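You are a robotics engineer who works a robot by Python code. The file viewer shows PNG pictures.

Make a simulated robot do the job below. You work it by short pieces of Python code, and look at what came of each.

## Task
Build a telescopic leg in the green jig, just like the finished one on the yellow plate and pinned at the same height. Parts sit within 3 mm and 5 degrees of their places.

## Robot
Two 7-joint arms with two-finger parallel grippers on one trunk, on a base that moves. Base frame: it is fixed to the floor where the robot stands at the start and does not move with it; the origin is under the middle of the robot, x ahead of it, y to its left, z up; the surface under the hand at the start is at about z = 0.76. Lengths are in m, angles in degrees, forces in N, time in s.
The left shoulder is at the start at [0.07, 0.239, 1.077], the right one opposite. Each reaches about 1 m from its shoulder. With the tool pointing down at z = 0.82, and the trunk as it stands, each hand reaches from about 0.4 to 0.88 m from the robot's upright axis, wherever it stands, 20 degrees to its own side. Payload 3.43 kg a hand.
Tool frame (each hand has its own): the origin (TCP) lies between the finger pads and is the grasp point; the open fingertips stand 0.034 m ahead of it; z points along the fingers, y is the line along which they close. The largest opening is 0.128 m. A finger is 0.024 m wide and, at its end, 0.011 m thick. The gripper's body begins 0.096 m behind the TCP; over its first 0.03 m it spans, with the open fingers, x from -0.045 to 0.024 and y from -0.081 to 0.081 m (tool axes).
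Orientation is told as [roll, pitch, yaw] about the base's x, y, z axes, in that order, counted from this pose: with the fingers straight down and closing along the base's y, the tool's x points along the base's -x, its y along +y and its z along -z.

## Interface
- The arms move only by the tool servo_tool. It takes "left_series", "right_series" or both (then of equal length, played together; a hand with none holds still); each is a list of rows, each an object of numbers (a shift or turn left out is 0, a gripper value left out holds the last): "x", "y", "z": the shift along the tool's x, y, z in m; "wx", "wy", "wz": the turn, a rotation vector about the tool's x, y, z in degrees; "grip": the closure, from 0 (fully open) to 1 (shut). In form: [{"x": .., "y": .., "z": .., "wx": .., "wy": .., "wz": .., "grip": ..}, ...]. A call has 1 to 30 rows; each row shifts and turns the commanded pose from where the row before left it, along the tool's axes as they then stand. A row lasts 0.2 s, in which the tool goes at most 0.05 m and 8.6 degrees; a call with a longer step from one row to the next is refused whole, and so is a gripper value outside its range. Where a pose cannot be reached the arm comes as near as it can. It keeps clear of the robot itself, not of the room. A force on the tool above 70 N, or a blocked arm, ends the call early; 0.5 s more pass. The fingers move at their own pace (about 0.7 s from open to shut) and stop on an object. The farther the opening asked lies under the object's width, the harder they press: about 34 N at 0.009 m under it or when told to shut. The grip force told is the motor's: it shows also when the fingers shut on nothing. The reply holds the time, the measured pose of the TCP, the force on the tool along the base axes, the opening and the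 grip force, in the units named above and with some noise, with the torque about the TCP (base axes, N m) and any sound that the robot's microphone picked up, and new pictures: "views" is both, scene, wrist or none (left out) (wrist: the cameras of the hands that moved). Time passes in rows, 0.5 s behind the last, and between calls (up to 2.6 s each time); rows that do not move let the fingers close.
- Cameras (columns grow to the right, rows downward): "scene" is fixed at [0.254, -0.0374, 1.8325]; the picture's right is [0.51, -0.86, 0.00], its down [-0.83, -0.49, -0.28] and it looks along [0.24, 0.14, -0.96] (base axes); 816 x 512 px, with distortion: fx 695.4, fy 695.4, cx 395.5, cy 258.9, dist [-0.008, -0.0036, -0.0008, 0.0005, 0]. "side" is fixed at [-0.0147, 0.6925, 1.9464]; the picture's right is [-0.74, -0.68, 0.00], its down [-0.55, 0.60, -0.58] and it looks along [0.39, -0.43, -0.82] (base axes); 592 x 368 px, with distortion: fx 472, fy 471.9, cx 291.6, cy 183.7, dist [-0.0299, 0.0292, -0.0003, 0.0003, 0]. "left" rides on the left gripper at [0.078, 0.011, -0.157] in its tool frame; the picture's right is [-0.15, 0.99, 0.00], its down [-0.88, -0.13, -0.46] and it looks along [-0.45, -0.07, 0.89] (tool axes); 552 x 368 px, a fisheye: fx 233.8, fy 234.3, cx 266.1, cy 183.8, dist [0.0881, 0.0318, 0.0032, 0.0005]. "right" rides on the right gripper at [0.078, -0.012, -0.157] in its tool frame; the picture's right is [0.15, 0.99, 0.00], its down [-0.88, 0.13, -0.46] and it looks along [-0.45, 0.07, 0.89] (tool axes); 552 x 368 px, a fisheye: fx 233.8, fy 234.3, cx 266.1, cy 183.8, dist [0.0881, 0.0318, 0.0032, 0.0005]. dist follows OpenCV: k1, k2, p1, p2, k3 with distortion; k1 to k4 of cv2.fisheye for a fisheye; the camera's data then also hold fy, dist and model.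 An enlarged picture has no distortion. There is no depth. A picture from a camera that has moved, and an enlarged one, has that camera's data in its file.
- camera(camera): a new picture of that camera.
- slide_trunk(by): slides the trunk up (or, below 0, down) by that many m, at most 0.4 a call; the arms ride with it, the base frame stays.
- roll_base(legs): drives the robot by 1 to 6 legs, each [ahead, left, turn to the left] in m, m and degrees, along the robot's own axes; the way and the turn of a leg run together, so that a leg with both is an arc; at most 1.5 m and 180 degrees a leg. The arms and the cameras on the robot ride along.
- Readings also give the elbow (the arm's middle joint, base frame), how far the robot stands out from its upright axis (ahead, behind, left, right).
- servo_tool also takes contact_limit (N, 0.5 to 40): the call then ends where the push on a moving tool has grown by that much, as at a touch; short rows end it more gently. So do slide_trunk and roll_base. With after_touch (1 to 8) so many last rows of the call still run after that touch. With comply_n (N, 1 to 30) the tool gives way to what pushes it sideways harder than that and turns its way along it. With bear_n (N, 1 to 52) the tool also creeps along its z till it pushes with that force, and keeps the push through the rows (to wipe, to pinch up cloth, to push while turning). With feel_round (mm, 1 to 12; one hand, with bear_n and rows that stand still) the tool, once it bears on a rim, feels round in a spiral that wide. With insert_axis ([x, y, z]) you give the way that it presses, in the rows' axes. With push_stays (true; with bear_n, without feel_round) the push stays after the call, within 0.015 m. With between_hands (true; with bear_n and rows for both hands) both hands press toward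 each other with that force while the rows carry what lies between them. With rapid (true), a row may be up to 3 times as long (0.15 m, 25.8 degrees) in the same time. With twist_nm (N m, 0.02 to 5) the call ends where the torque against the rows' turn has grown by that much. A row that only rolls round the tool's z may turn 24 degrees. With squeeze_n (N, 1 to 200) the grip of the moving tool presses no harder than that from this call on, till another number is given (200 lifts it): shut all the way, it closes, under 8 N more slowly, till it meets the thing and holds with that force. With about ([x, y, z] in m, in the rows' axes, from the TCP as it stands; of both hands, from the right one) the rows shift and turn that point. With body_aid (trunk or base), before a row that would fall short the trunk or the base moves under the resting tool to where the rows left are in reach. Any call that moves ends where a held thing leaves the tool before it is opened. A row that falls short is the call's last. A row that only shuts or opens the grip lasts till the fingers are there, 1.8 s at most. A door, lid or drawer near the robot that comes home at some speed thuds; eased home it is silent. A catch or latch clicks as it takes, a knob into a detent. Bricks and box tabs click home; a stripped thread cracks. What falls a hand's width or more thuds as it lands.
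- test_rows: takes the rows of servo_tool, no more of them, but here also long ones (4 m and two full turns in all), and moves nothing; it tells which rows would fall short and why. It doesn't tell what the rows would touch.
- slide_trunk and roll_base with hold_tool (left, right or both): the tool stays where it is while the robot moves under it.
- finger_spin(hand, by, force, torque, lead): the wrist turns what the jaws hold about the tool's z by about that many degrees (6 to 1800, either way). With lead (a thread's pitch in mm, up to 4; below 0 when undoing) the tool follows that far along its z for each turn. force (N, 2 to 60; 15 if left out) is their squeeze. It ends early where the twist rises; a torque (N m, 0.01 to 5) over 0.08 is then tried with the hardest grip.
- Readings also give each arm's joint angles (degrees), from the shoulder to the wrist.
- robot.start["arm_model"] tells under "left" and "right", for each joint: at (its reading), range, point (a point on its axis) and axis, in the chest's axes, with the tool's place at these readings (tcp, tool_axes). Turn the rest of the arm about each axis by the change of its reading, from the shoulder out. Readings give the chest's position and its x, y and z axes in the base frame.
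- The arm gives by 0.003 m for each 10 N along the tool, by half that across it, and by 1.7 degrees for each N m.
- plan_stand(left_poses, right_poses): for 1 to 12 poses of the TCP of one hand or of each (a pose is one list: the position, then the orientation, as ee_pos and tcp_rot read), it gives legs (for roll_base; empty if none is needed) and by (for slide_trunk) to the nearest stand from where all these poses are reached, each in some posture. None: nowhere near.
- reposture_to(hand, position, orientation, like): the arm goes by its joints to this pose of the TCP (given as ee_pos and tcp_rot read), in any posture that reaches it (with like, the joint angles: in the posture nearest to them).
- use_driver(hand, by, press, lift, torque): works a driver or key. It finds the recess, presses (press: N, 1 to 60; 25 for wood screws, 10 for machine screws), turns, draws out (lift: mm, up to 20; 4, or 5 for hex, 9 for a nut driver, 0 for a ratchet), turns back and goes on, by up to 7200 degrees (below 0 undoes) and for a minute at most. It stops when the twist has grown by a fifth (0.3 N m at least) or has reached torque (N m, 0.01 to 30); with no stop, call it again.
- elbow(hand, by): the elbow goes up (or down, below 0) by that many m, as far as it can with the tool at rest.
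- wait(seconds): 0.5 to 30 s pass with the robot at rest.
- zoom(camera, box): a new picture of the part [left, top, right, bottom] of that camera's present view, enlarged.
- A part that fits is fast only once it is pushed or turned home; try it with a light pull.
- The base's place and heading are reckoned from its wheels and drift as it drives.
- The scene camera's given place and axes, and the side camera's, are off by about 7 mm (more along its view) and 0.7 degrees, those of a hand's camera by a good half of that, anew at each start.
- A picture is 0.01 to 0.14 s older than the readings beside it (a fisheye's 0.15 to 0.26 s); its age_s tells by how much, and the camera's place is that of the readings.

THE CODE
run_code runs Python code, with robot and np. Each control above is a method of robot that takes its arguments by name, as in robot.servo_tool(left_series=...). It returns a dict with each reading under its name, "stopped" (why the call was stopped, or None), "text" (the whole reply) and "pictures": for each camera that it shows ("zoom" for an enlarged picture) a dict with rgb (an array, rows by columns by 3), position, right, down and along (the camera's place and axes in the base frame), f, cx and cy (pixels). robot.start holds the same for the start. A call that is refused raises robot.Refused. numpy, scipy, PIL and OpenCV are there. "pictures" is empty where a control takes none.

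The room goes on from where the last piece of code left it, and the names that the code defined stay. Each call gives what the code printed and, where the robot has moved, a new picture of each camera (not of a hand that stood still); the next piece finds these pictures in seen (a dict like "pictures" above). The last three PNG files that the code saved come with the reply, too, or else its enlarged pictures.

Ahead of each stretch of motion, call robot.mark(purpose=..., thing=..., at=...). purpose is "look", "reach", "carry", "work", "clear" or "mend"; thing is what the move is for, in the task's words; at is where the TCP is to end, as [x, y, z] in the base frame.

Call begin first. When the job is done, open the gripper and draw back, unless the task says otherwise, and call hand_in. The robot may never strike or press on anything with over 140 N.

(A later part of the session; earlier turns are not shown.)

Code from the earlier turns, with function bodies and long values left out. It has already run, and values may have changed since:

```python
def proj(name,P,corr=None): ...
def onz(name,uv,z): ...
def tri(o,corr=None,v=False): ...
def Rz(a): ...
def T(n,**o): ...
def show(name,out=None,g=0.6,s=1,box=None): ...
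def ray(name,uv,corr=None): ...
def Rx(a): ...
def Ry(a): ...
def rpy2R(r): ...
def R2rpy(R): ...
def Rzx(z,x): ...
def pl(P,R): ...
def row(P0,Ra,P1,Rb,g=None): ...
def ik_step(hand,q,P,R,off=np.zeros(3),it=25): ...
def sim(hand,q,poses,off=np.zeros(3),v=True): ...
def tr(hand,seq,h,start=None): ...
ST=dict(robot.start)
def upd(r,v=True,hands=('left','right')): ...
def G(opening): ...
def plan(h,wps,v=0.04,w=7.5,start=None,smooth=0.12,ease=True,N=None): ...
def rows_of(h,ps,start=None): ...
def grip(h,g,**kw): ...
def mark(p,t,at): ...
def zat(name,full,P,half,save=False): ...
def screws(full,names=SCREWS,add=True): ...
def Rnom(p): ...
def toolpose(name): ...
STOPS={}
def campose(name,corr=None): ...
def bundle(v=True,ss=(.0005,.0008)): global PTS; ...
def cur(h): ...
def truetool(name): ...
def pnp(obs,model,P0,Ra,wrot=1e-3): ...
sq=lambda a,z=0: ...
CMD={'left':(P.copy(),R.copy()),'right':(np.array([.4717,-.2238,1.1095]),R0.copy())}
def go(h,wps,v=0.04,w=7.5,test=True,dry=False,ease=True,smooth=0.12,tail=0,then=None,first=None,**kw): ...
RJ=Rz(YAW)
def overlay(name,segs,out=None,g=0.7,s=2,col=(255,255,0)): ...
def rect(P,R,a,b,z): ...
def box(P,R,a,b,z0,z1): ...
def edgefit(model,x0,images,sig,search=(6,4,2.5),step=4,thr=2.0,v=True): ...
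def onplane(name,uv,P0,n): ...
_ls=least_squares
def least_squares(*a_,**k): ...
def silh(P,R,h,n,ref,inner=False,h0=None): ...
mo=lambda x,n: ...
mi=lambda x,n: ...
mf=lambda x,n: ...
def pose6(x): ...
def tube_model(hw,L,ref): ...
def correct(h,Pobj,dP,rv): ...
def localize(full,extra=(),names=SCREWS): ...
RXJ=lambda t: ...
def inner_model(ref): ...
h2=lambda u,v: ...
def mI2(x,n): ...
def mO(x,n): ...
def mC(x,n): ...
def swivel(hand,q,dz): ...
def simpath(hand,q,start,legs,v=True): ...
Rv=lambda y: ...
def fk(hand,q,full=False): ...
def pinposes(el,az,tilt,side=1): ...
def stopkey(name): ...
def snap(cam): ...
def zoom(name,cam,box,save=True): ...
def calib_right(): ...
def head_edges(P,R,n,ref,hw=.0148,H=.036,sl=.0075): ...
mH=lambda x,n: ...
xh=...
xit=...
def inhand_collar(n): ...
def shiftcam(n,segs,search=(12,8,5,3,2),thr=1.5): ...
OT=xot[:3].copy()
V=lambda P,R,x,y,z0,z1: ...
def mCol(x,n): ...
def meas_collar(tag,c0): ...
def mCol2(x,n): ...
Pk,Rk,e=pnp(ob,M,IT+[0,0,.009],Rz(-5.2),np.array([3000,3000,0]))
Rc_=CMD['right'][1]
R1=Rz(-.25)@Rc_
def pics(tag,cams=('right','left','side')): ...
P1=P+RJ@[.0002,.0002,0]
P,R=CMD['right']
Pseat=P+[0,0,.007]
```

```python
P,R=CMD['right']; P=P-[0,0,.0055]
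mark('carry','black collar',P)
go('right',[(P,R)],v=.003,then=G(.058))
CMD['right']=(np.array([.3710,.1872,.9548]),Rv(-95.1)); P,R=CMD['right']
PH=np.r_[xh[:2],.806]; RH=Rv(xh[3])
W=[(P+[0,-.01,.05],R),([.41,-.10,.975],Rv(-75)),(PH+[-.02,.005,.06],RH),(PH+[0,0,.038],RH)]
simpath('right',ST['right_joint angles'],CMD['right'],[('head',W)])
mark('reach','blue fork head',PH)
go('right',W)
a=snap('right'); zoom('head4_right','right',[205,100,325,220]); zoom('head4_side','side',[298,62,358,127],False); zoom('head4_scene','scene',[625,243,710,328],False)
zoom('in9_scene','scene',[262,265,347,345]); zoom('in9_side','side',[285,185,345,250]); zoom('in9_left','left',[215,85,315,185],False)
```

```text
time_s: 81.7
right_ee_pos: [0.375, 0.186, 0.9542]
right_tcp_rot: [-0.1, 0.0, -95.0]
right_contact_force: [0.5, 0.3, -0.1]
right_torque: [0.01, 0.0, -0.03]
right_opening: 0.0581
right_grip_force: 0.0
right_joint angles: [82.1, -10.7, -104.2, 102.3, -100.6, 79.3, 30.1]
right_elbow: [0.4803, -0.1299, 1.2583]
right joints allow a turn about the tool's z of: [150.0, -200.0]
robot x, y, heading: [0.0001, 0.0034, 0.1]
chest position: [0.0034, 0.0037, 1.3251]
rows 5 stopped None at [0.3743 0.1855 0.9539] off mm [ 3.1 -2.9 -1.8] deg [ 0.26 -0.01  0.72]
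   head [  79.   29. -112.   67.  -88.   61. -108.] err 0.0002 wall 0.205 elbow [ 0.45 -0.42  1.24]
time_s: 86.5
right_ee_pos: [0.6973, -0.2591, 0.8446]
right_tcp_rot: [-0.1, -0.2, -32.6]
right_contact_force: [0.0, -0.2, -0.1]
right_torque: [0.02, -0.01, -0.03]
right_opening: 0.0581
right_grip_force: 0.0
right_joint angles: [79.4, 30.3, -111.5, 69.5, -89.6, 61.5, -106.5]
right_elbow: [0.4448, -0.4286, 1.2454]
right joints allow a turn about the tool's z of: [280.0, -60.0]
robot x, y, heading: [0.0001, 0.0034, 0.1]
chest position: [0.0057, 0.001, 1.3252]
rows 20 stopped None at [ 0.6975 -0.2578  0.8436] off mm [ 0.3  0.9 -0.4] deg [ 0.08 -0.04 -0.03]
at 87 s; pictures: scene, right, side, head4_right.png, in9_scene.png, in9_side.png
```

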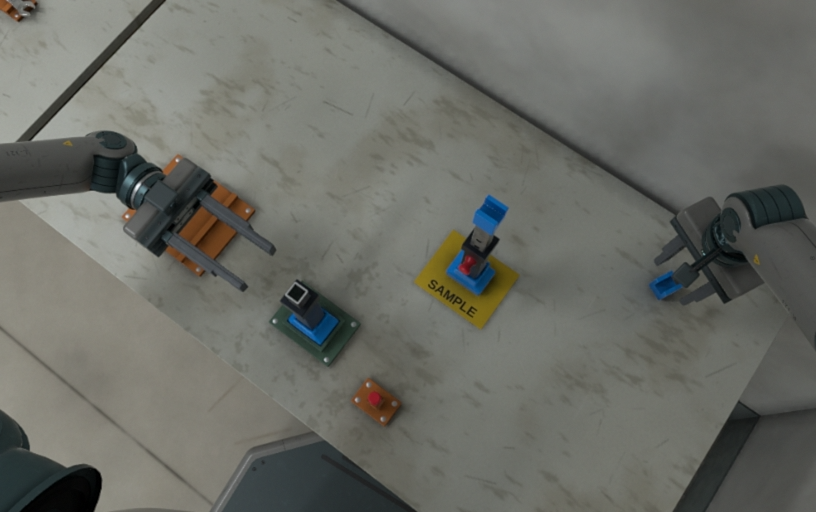

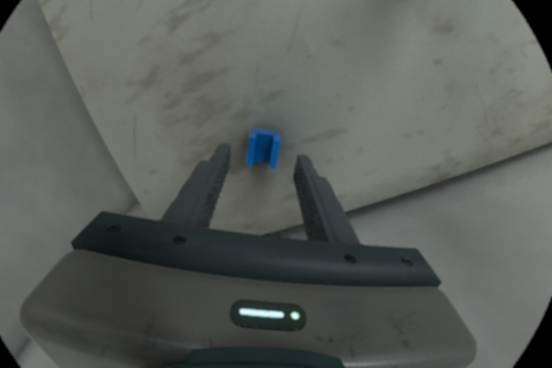

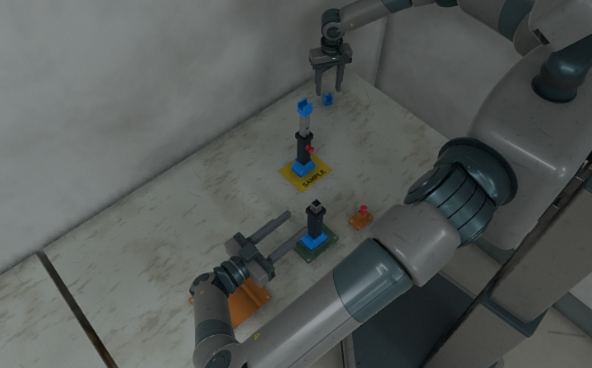

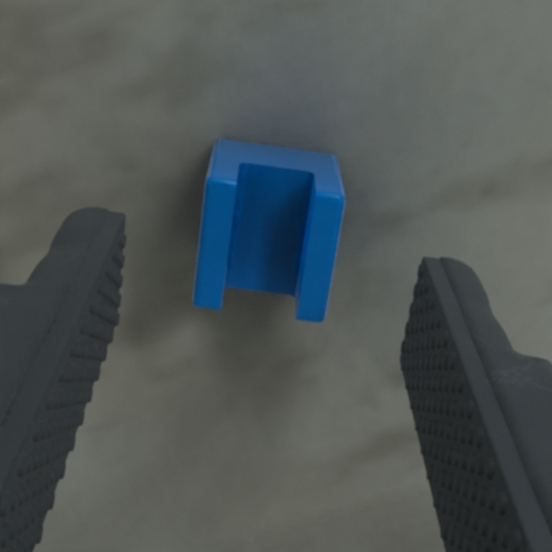

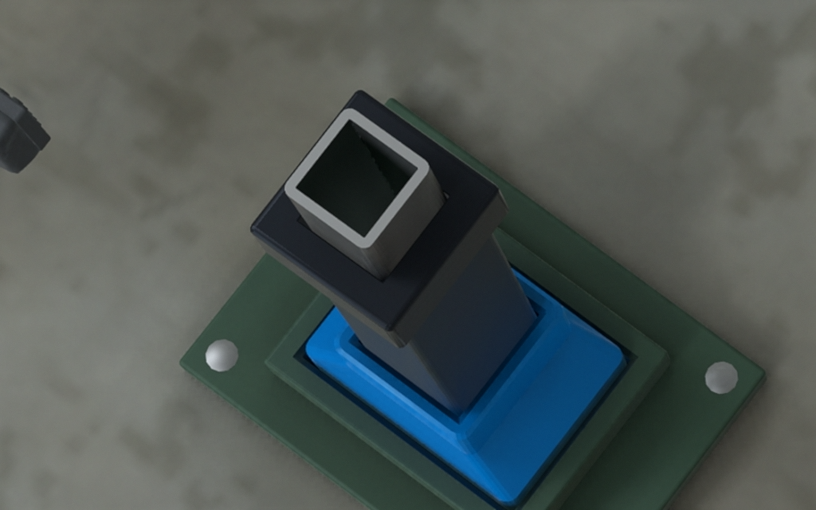

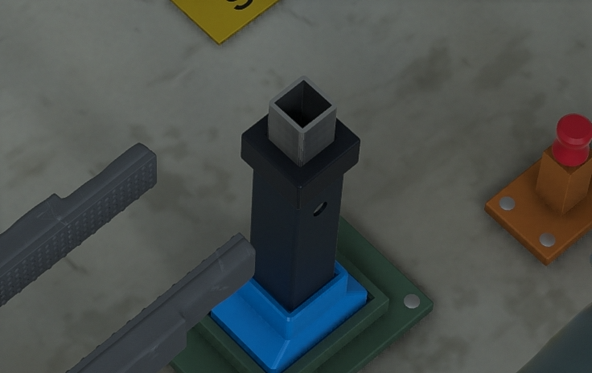

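```python
P,R=truetool(a)
hc=np.array([onz('head4_right',u,.794) for u in((206,179),(346,196),(323,322),(193,306))]); d=hc[1]+hc[2]-hc[0]-hc[3]
print(hc.mean(0),R.T@(hc.mean(0)-P),np.degrees(np.arctan2(d[1],d[0]))-90,np.linalg.norm(d)/2)
I9=['in9_scene','in9_side']
xit=edgefit(lambda x,n:rect(x[:3],Rz(x[3]),.009,.009,0)+rect(x[:3],Rz(x[3]),.011,.011,0),xit,I9,[.003]*3+[2],search=(4,3,2)); print('inner top',xit)
xct=edgefit(lambda x,n:silh(x[:3]-[0,0,.009],Rz(x[3]),[.0186,.0186,.009],n,(OT,RJ),h0=[.0186,.0186,.009]),np.r_[xit[:2],.9335,xit[3]],I9,[.003]*3+[2],search=(4,3,2)); print('collar top',xct)
dP=hc.mean(0)-P; dP[2]=-.038; assert np.linalg.norm(dP[:2])<.004
P,R=CMD['right']
go('right',[(P+dP,R)],v=.012,then=1)
a=snap('right'); zoom('head5_right','right',[205,110,325,230])
P,R=CMD['right']; IT=xit[:3].copy(); Ri_=Rz(xit[3]); RT=Rv(xit[3]-90); PT=np.r_[IT[:2],IT[2]+.007+.036+.012]
W=[(P+[-.005,.003,.035],R),([.41,-.09,1.0],Rv(-78)),(PT+[0,-.015,.012],RT),(PT,RT)]
assert .026<ST['right_opening']<.032
mark('carry','blue fork head',PT-[0,0,.022])
go('right',W)
a=snap('right'); P,R=localize(a)
zoom('head6_right','right',[205,100,325,220],False); zoom('head6_left','left',[215,105,315,205],False); zoom('head6_side','side',[285,170,345,235],False); zoom('head6_scene','scene',[262,255,347,340],False)
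show('head6_right',g=.6,s=2);show('head6_left',g=.6,s=2);show('head6_side',g=.6,s=2)
```

```text
[ 0.695 -0.257  0.794] [ 0.0025 -0.0008  0.0496] -31.542672044419618 0.029440686879505185
edgefit n 255 median 0.49
inner top [ 0.3717  0.1869  0.9599 -5.4281]
edgefit n 142 median 0.52
collar top [ 0.3716  0.1869  0.9334 -5.8469]
time_s: 89.4
right_ee_pos: [0.6957, -0.259, 0.8068]
right_tcp_rot: [-0.2, -0.1, -32.6]
right_contact_force: [0.3, 1.1, -0.1]
right_torque: [-0.02, 0.02, 0.03]
right_opening: 0.0292
right_grip_force: 34.1
right_joint angles: [75.8, 28.4, -111.4, 65.0, -90.2, 59.2, -108.3]
right_elbow: [0.4446, -0.4152, 1.2181]
right joints allow a turn about the tool's z of: [280.0, -60.0]
robot x, y, heading: [0.0001, 0.0034, 0.1]
chest position: [0.0057, 0.0009, 1.3253]
rows 7 stopped None at [ 0.6976 -0.2601  0.805 ] off mm [ 2.9 -2.2 -1. ] deg [-0.09  0.04 -0.05]
time_s: 93.6
right_ee_pos: [0.3732, 0.1873, 1.0161]
right_tcp_rot: [0.1, 0.1, -95.4]
right_contact_force: [0.2, 0.0, -0.5]
right_torque: [-0.02, -0.01, 0.01]
right_opening: 0.0292
right_grip_force: 34.0
right_joint angles: [89.1, -10.7, -100.5, 104.9, -93.9, 80.1, 31.5]
right_elbow: [0.4856, -0.1273, 1.3152]
right joints allow a turn about the tool's z of: [140.0, -200.0]
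robot x, y, heading: [0.0001, 0.0034, 0.1]
chest position: [0.0049, 0.0037, 1.3241]
rows 19 stopped None at [0.3744 0.1877 1.0141] off mm [ 2.7  0.8 -0.8] deg [ 0.15 -0.19 -0.2 ]
v81_right {'jfl': [1.4, 2.3], 'jnl': [1.8, 2.5], 'jnr': [1.4, 3.2]}
loc n 3 max res 1.4 [-0.9  1.6 -1.1] [-0.18 -0.03 -0.24] tool [0.3735 0.1862 1.0161] [  0.0674  -0.0212 -95.427 ]
at 94 s; pictures: scene, right, left, side, head6_right.png, head6_left.png, head6_side.png
```

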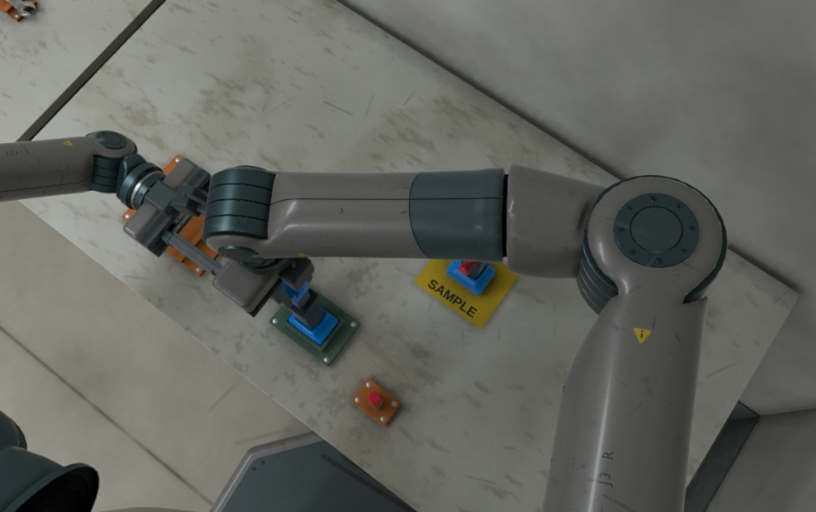

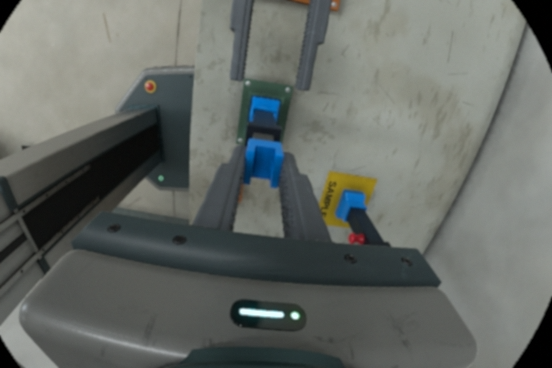

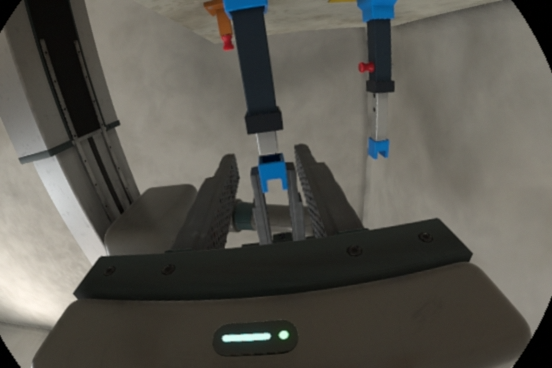

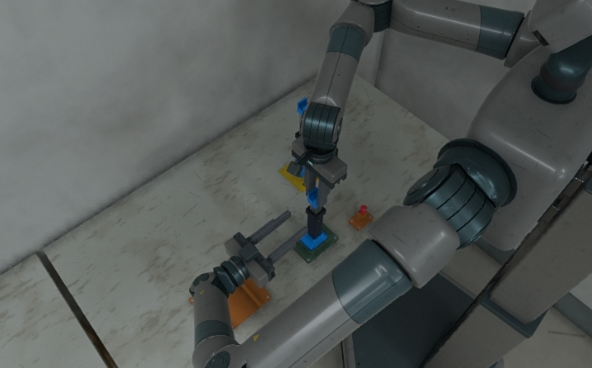

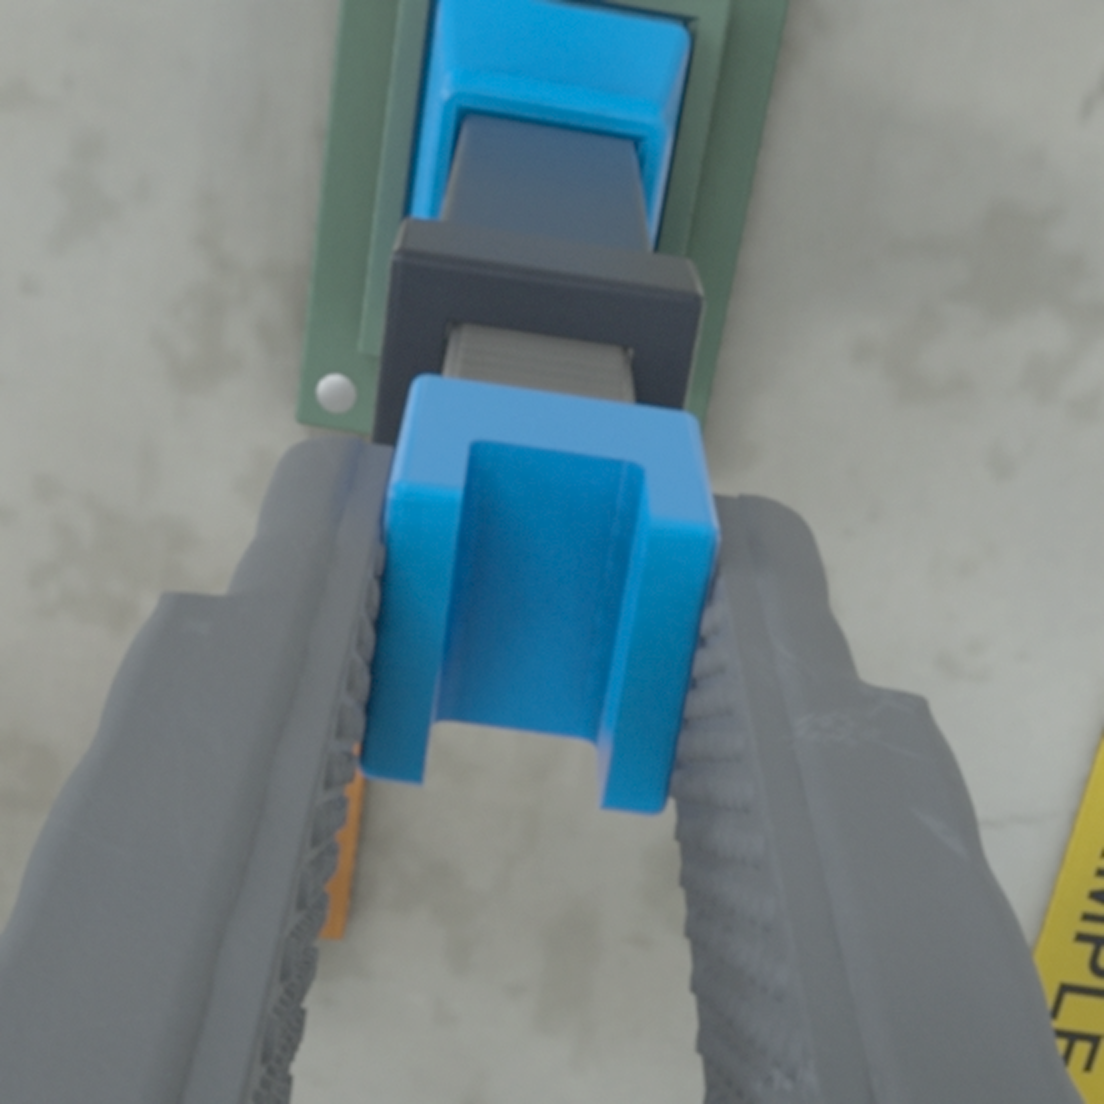

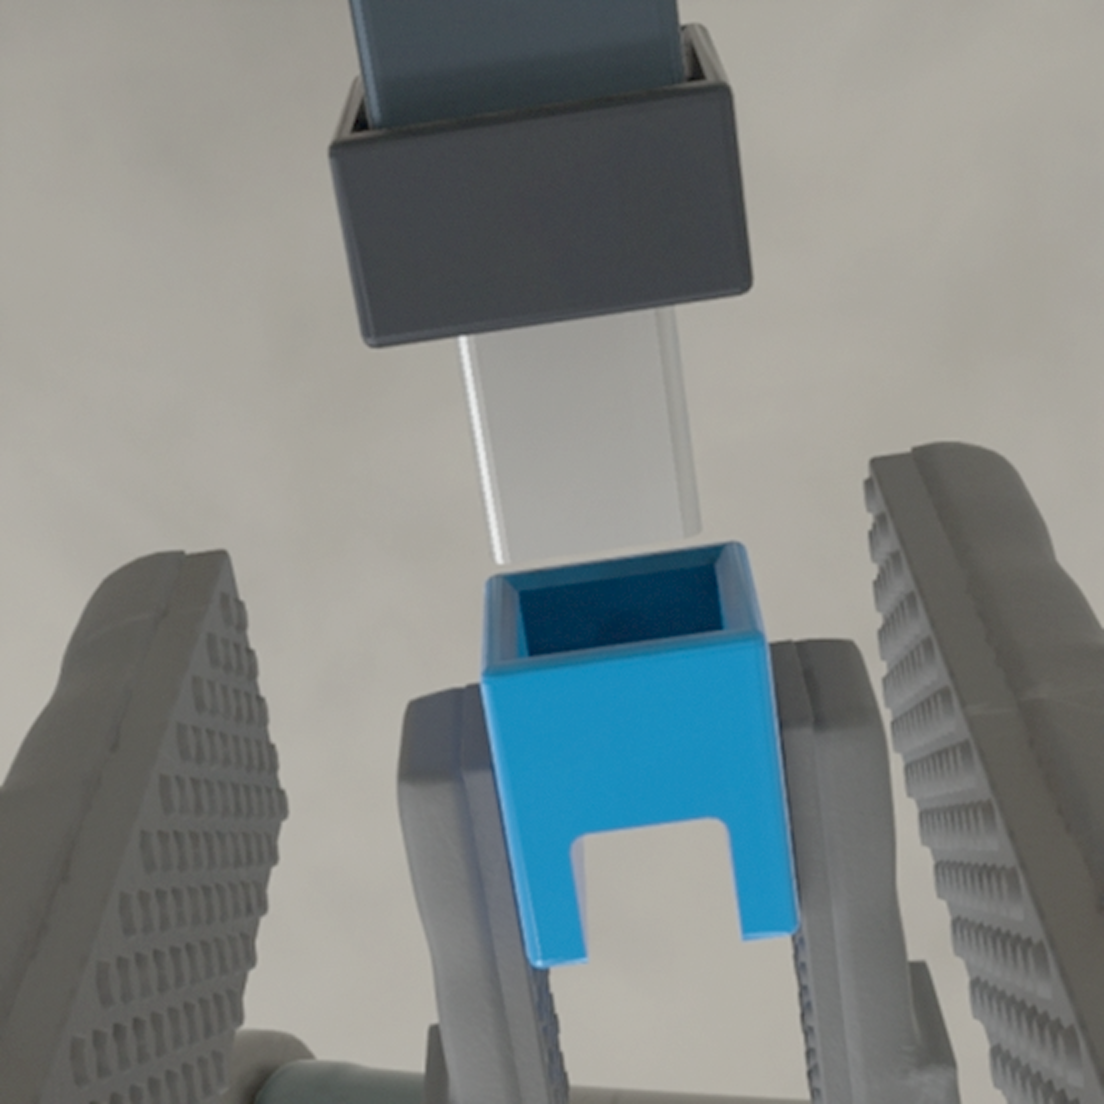

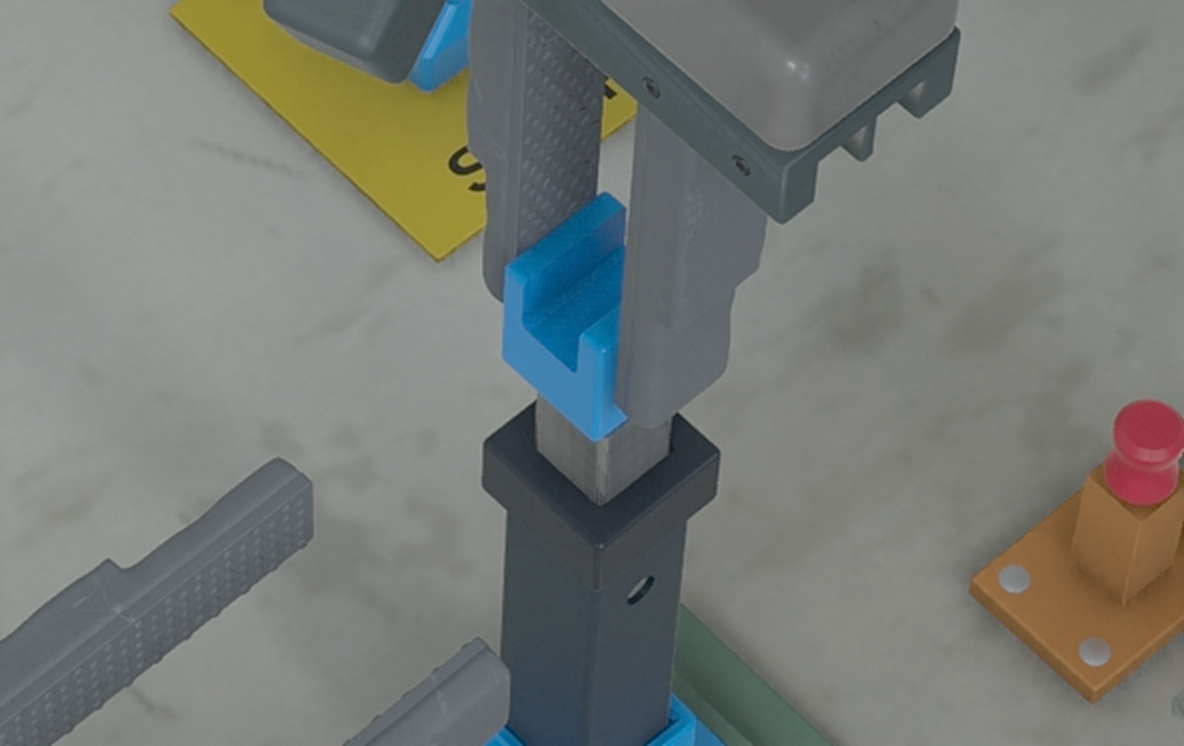

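```python
def least_squares(fun,x0,**k):
    if k.get('loss')=='cauchy':
        n=len(x0); k['loss']='linear'; k['max_nfev']=40
        def f2(x):
            r=fun(x); r[:-n]=np.sign(r[:-n])*np.sqrt(np.log1p(r[:-n]**2))*.5; return r
        return _ls(f2,x0,**k)
    return _ls(fun,x0,**k)
CTp=np.r_[IT[:2],.9336]
sL=[V(CTp,Ri_,s*.0187,.018,0,-.018) for s in(1,-1)]+[rect(CTp,Ri_,.018,.0186,-.0002)[3]]+[V(IT,Ri_,s*.0109,.0095,0,-.022) for s in(1,-1)]+[rect(IT,Ri_,.01,.011,0)[3]]
sR=[V(CTp,Ri_,s*.0149,.0135,-.035,-.11) for s in(1,-1)]+[rect(CTp,Ri_,.011,.0114,0)[3]]+[V(IT,Ri_,s*.0109,.0095,-.012,-.026) for s in(1,-1)]+[(CTp+Ri_@[s*.0187,.018,0],CTp+Ri_@[s*.0187,.003,0]) for s in(1,-1)]
def meas_head(tag,P0):
    ns=[f'{tag}_{c}' for c in('right','left','side')]
    STOPS[stopkey(ns[1])]=STOPS[stopkey('collar6_left')].copy()
    shiftcam(ns[1],sL,search=(8,5,3,2)); shiftcam(ns[0],sR,search=(5,3,2))
    def m(x,n):
        P,R=x[:3],Rz(x[3]); w=x[4]; b=rect(P,R,w,w,0); t=rect(P,R,w,w,x[5])
        if 'right' in n: return [b[3]]+[(P+R@[s*w,-w,x[5]],P+R@[s*.0085,-w,x[5]]) for s in(1,-1)]+[V(P,R,s*w,w-.0005,0,.03) for s in(1,-1)]
        if 'left' in n: return [b[0],b[1],b[2]]+[(P+R@[s*w,w,x[5]],P+R@[s*.0085,w,x[5]]) for s in(1,-1)]+[V(P,R,s*w,w-.0005,0,.034) for s in(1,-1)]
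        return [b[3],t[0],V(P,R,w-.0003,w-.0003,0,.034)]
    x=edgefit(m,np.r_[P0,-5.4,.0146,.0355],ns,[.003]*3+[1,.0002,.001],search=(10,7,4,2.5),thr=3); print(x,RJ.T@(x[:3]-IT))
    overlay(ns[0],m(x,'right')+sR);overlay(ns[1],m(x,'left')+sL);overlay(ns[2],m(x,'side')); return x
xk=meas_head('head6',P-[0,0,.048])
```

```text
edgefit n 125 median 0.3
head6_left cam shift [ 0.  -1.6 -0.4]
edgefit n 85 median 0.21
head6_right cam shift [-0.  -0.4  0.4]
edgefit n 196 median 0.21
[ 0.373   0.1871  0.9695 -5.433   0.0149  0.0343] [0.0013 0.0003 0.0096]
at 94 s; pictures: head6_right_ov.png, head6_left_ov.png, head6_side_ov.png
```

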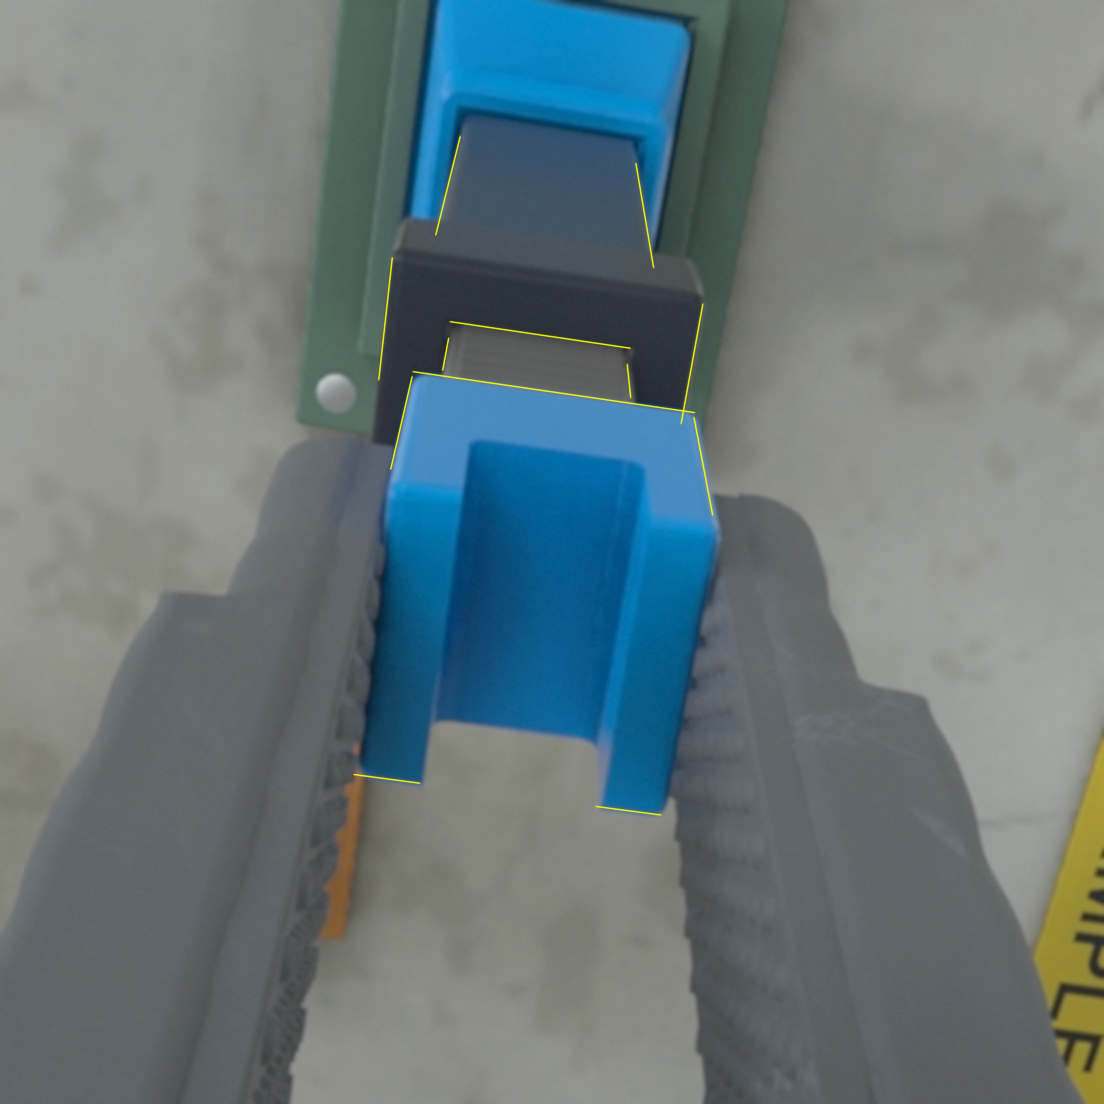

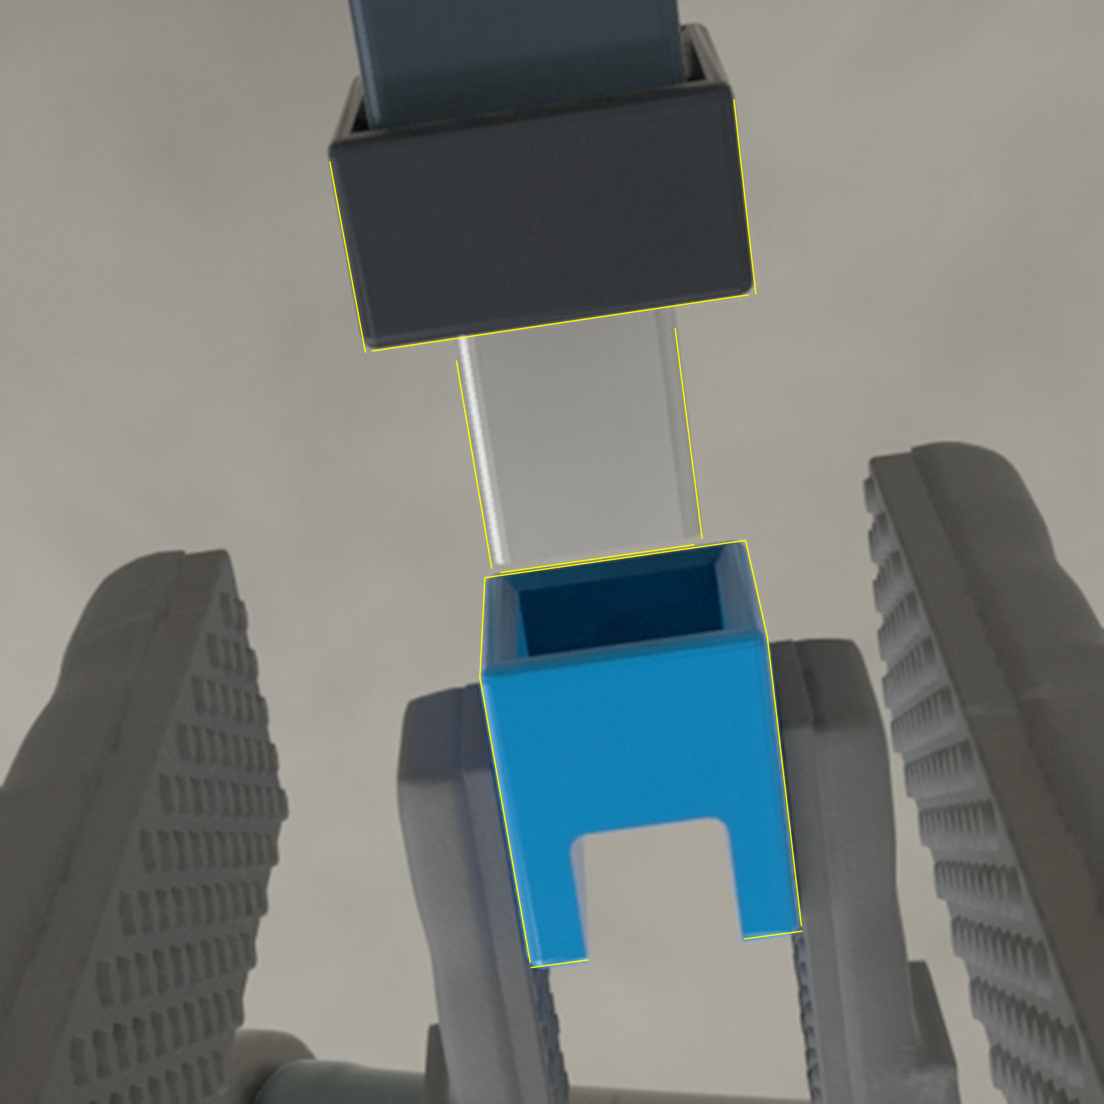

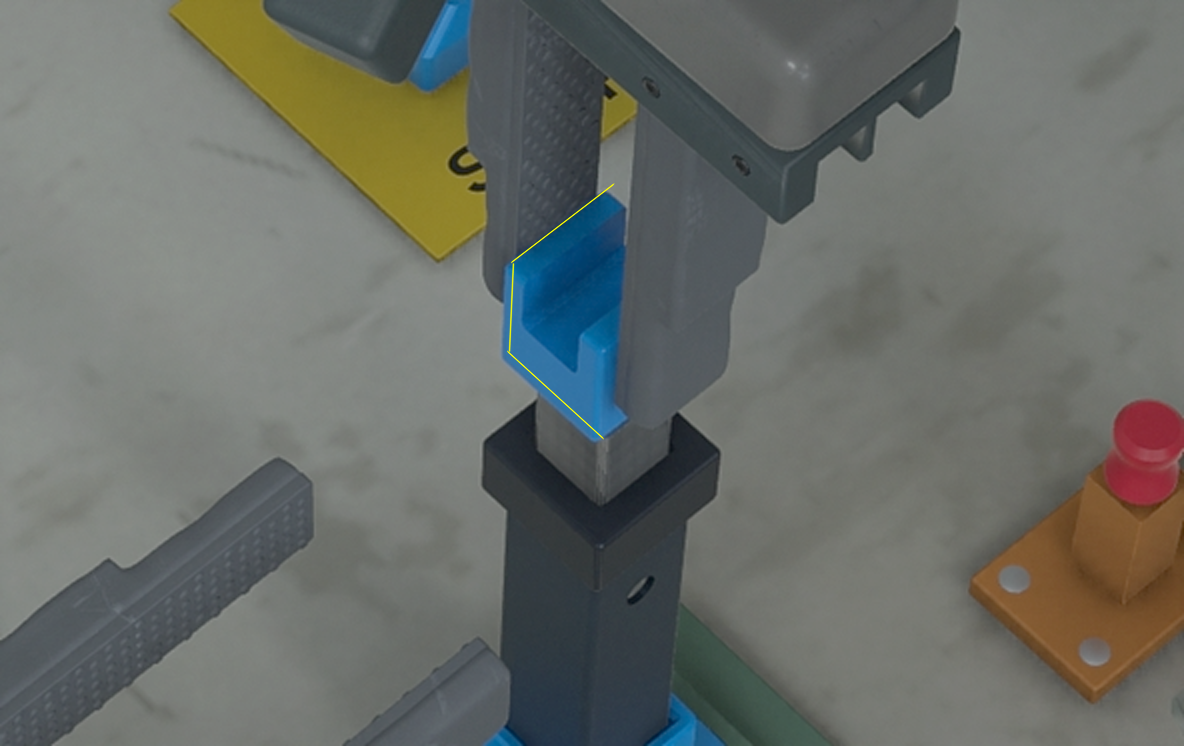

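```python
def mh2(x,n):
    P,R=x[:3],Rz(-5.4); w=.0147; b=rect(P,R,w,w,0.0003); t=rect(P,R,w,w,.0345)
    if 'scene' in n: return [b[1],V(P,R,w-.0003,-w+.0003,0,.01)]
    return [b[3],t[0],V(P,R,w-.0003,w-.0003,0,.034),(P+R@[w,-w,.0345],P+R@[.009,-w,.0345])]
x=edgefit(mh2,xk[:3]+[0,.001,0],['head6_side','head6_scene'],[.0002,.003,.0004],search=(4,3,2),thr=3); print(RJ.T@(x-IT))
def mref(x,n):
    if 'scene' in n: return [rect(CTp+x,Ri_,.0186,.0186,-.018)[1],rect(CTp+x,Ri_,.011,.011,0)[1]]
    return [V(IT+x,Ri_,s*.0104,s*.0104,-.008,-.024) for s in(1,-1)]+[V(CTp+x,Ri_,s*.0184,s*.0184,0,-.018) for s in(1,-1)]
print(RJ.T@edgefit(mref,np.zeros(3),['head6_side','head6_scene'],[.0002,.003,.0002],search=(3,2),thr=2))
for n in('head6_side','head6_scene'): overlay(n,mh2(x,n)+mref(np.zeros(3),n))
```

```text
edgefit n 40 median 0.11
[0.0012 0.0011 0.0096]
edgefit n 66 median 0.2
[ 0.0001 -0.0001 -0.    ]
at 94 s; pictures: head6_side_ov.png, head6_scene_ov.png
```

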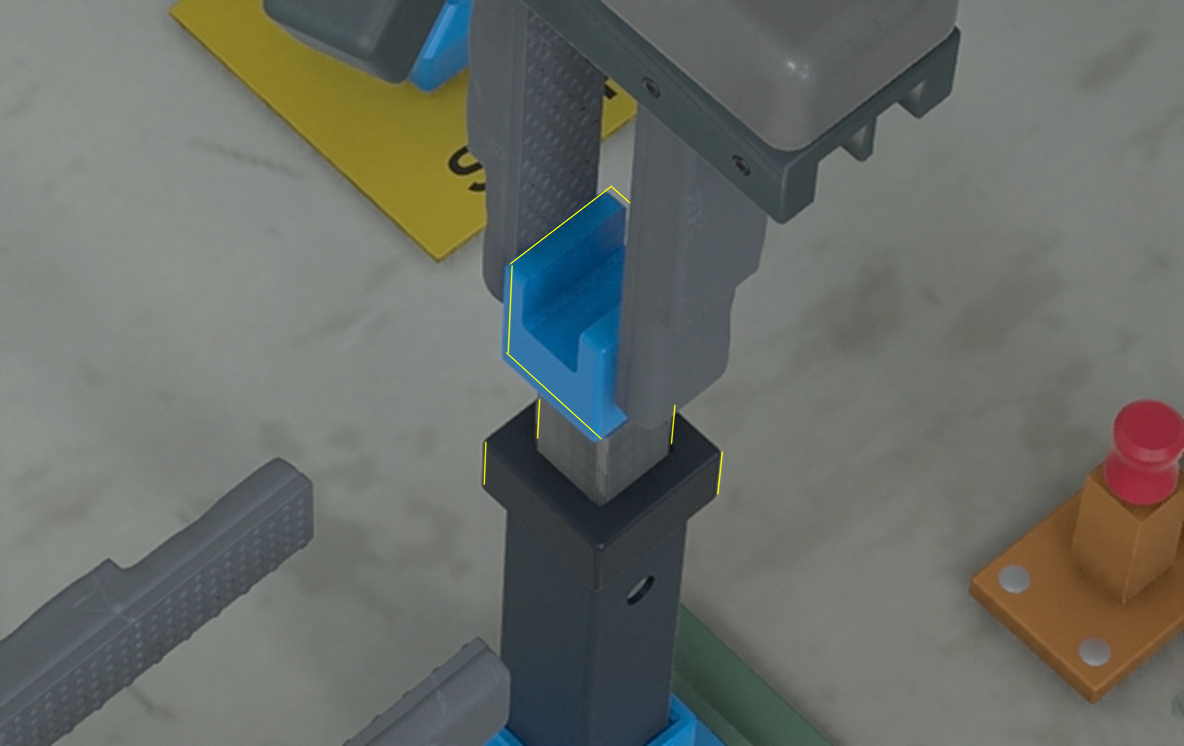

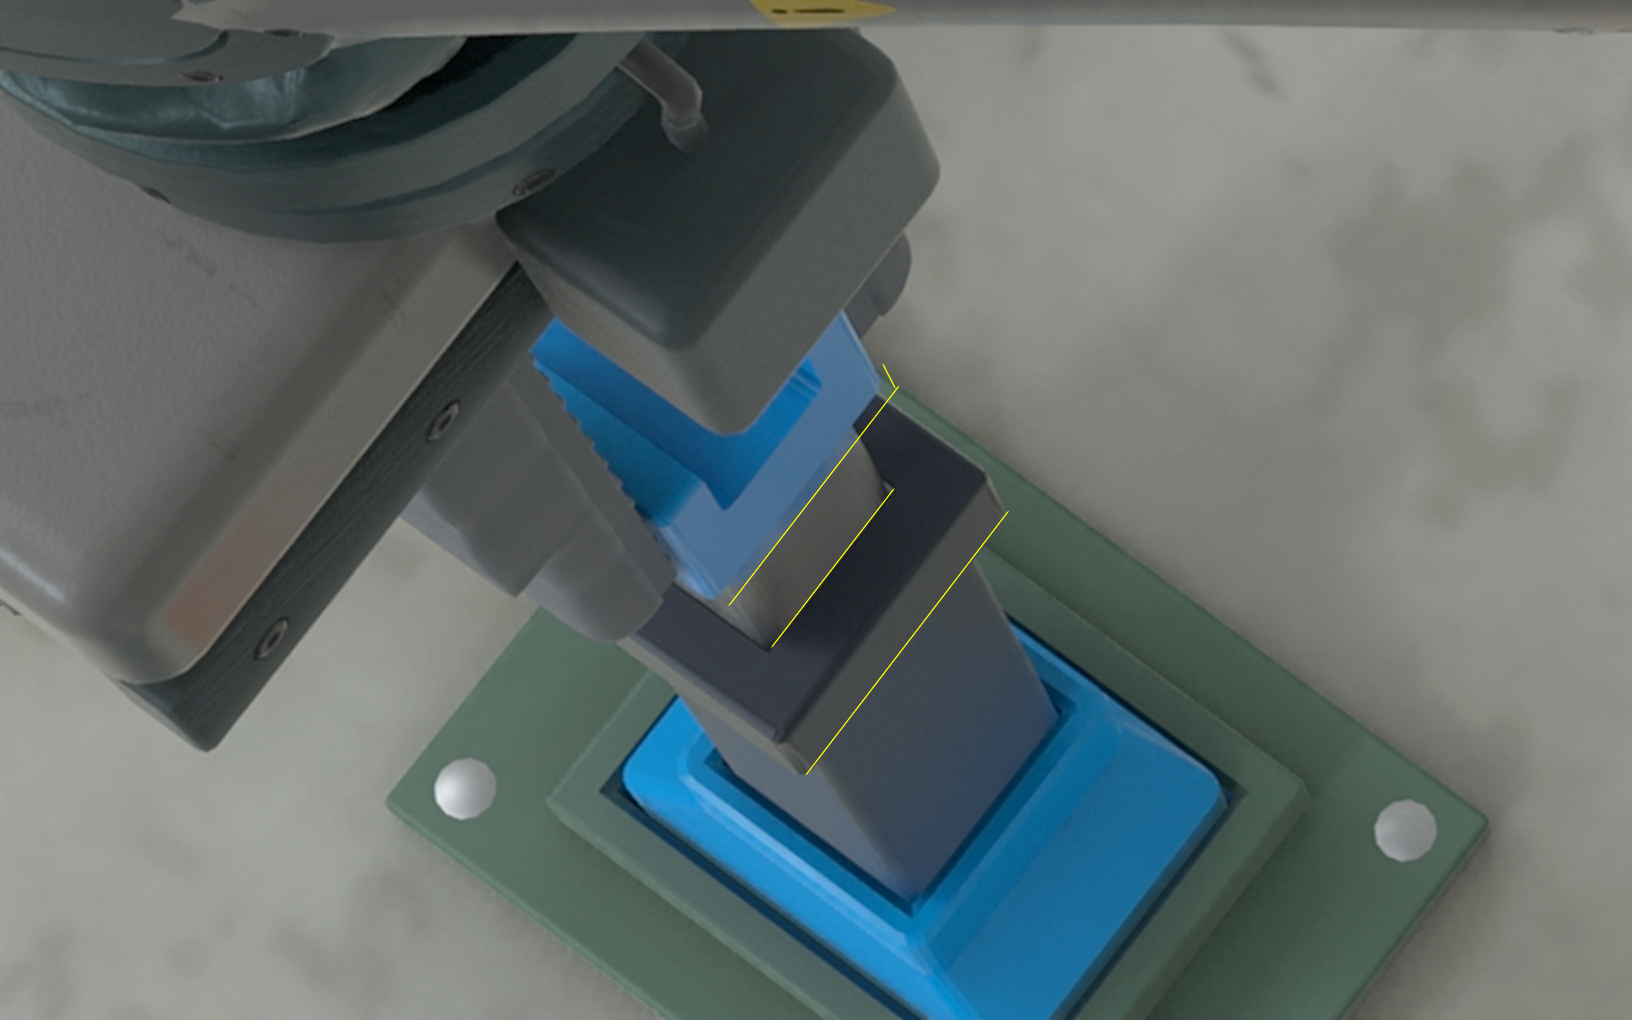

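```python
P,R=CMD['right']; P=IT+RJ@[.00125,.00155,0]; P[2]=1.016; CMD['right']=(P,R); P1=P-RJ@[.0013,.0016,0]
go('right',[(P1-[0,0,.005],R),(P1-[0,0,.0125],R)],v=.002,contact_limit=8,smooth=.05)
pics('head7',('left','side','scene'))
```

```text
time_s: 95.6
right_ee_pos: [0.372, 0.1861, 1.0046]
right_tcp_rot: [0.2, 0.1, -95.3]
right_contact_force: [0.0, -0.6, 6.4]
right_torque: [-0.07, -0.05, 0.01]
right_opening: 0.0292
right_grip_force: 34.2
right_joint angles: [88.3, -10.7, -101.6, 105.0, -95.1, 79.6, 31.9]
right_elbow: [0.4843, -0.1267, 1.3051]
right joints allow a turn about the tool's z of: [140.0, -200.0]
robot x, y, heading: [0.0001, 0.0034, 0.1]
chest position: [0.0045, 0.0032, 1.3242]
rows 9 stopped None at [0.3726 0.1855 1.0031] off mm [ 0.9 -1.4 -0.4] deg [ 0.11 -0.26 -0.15]
at 96 s; pictures: scene, right, side, head7_left.png, head7_side.png, head7_scene.png
```

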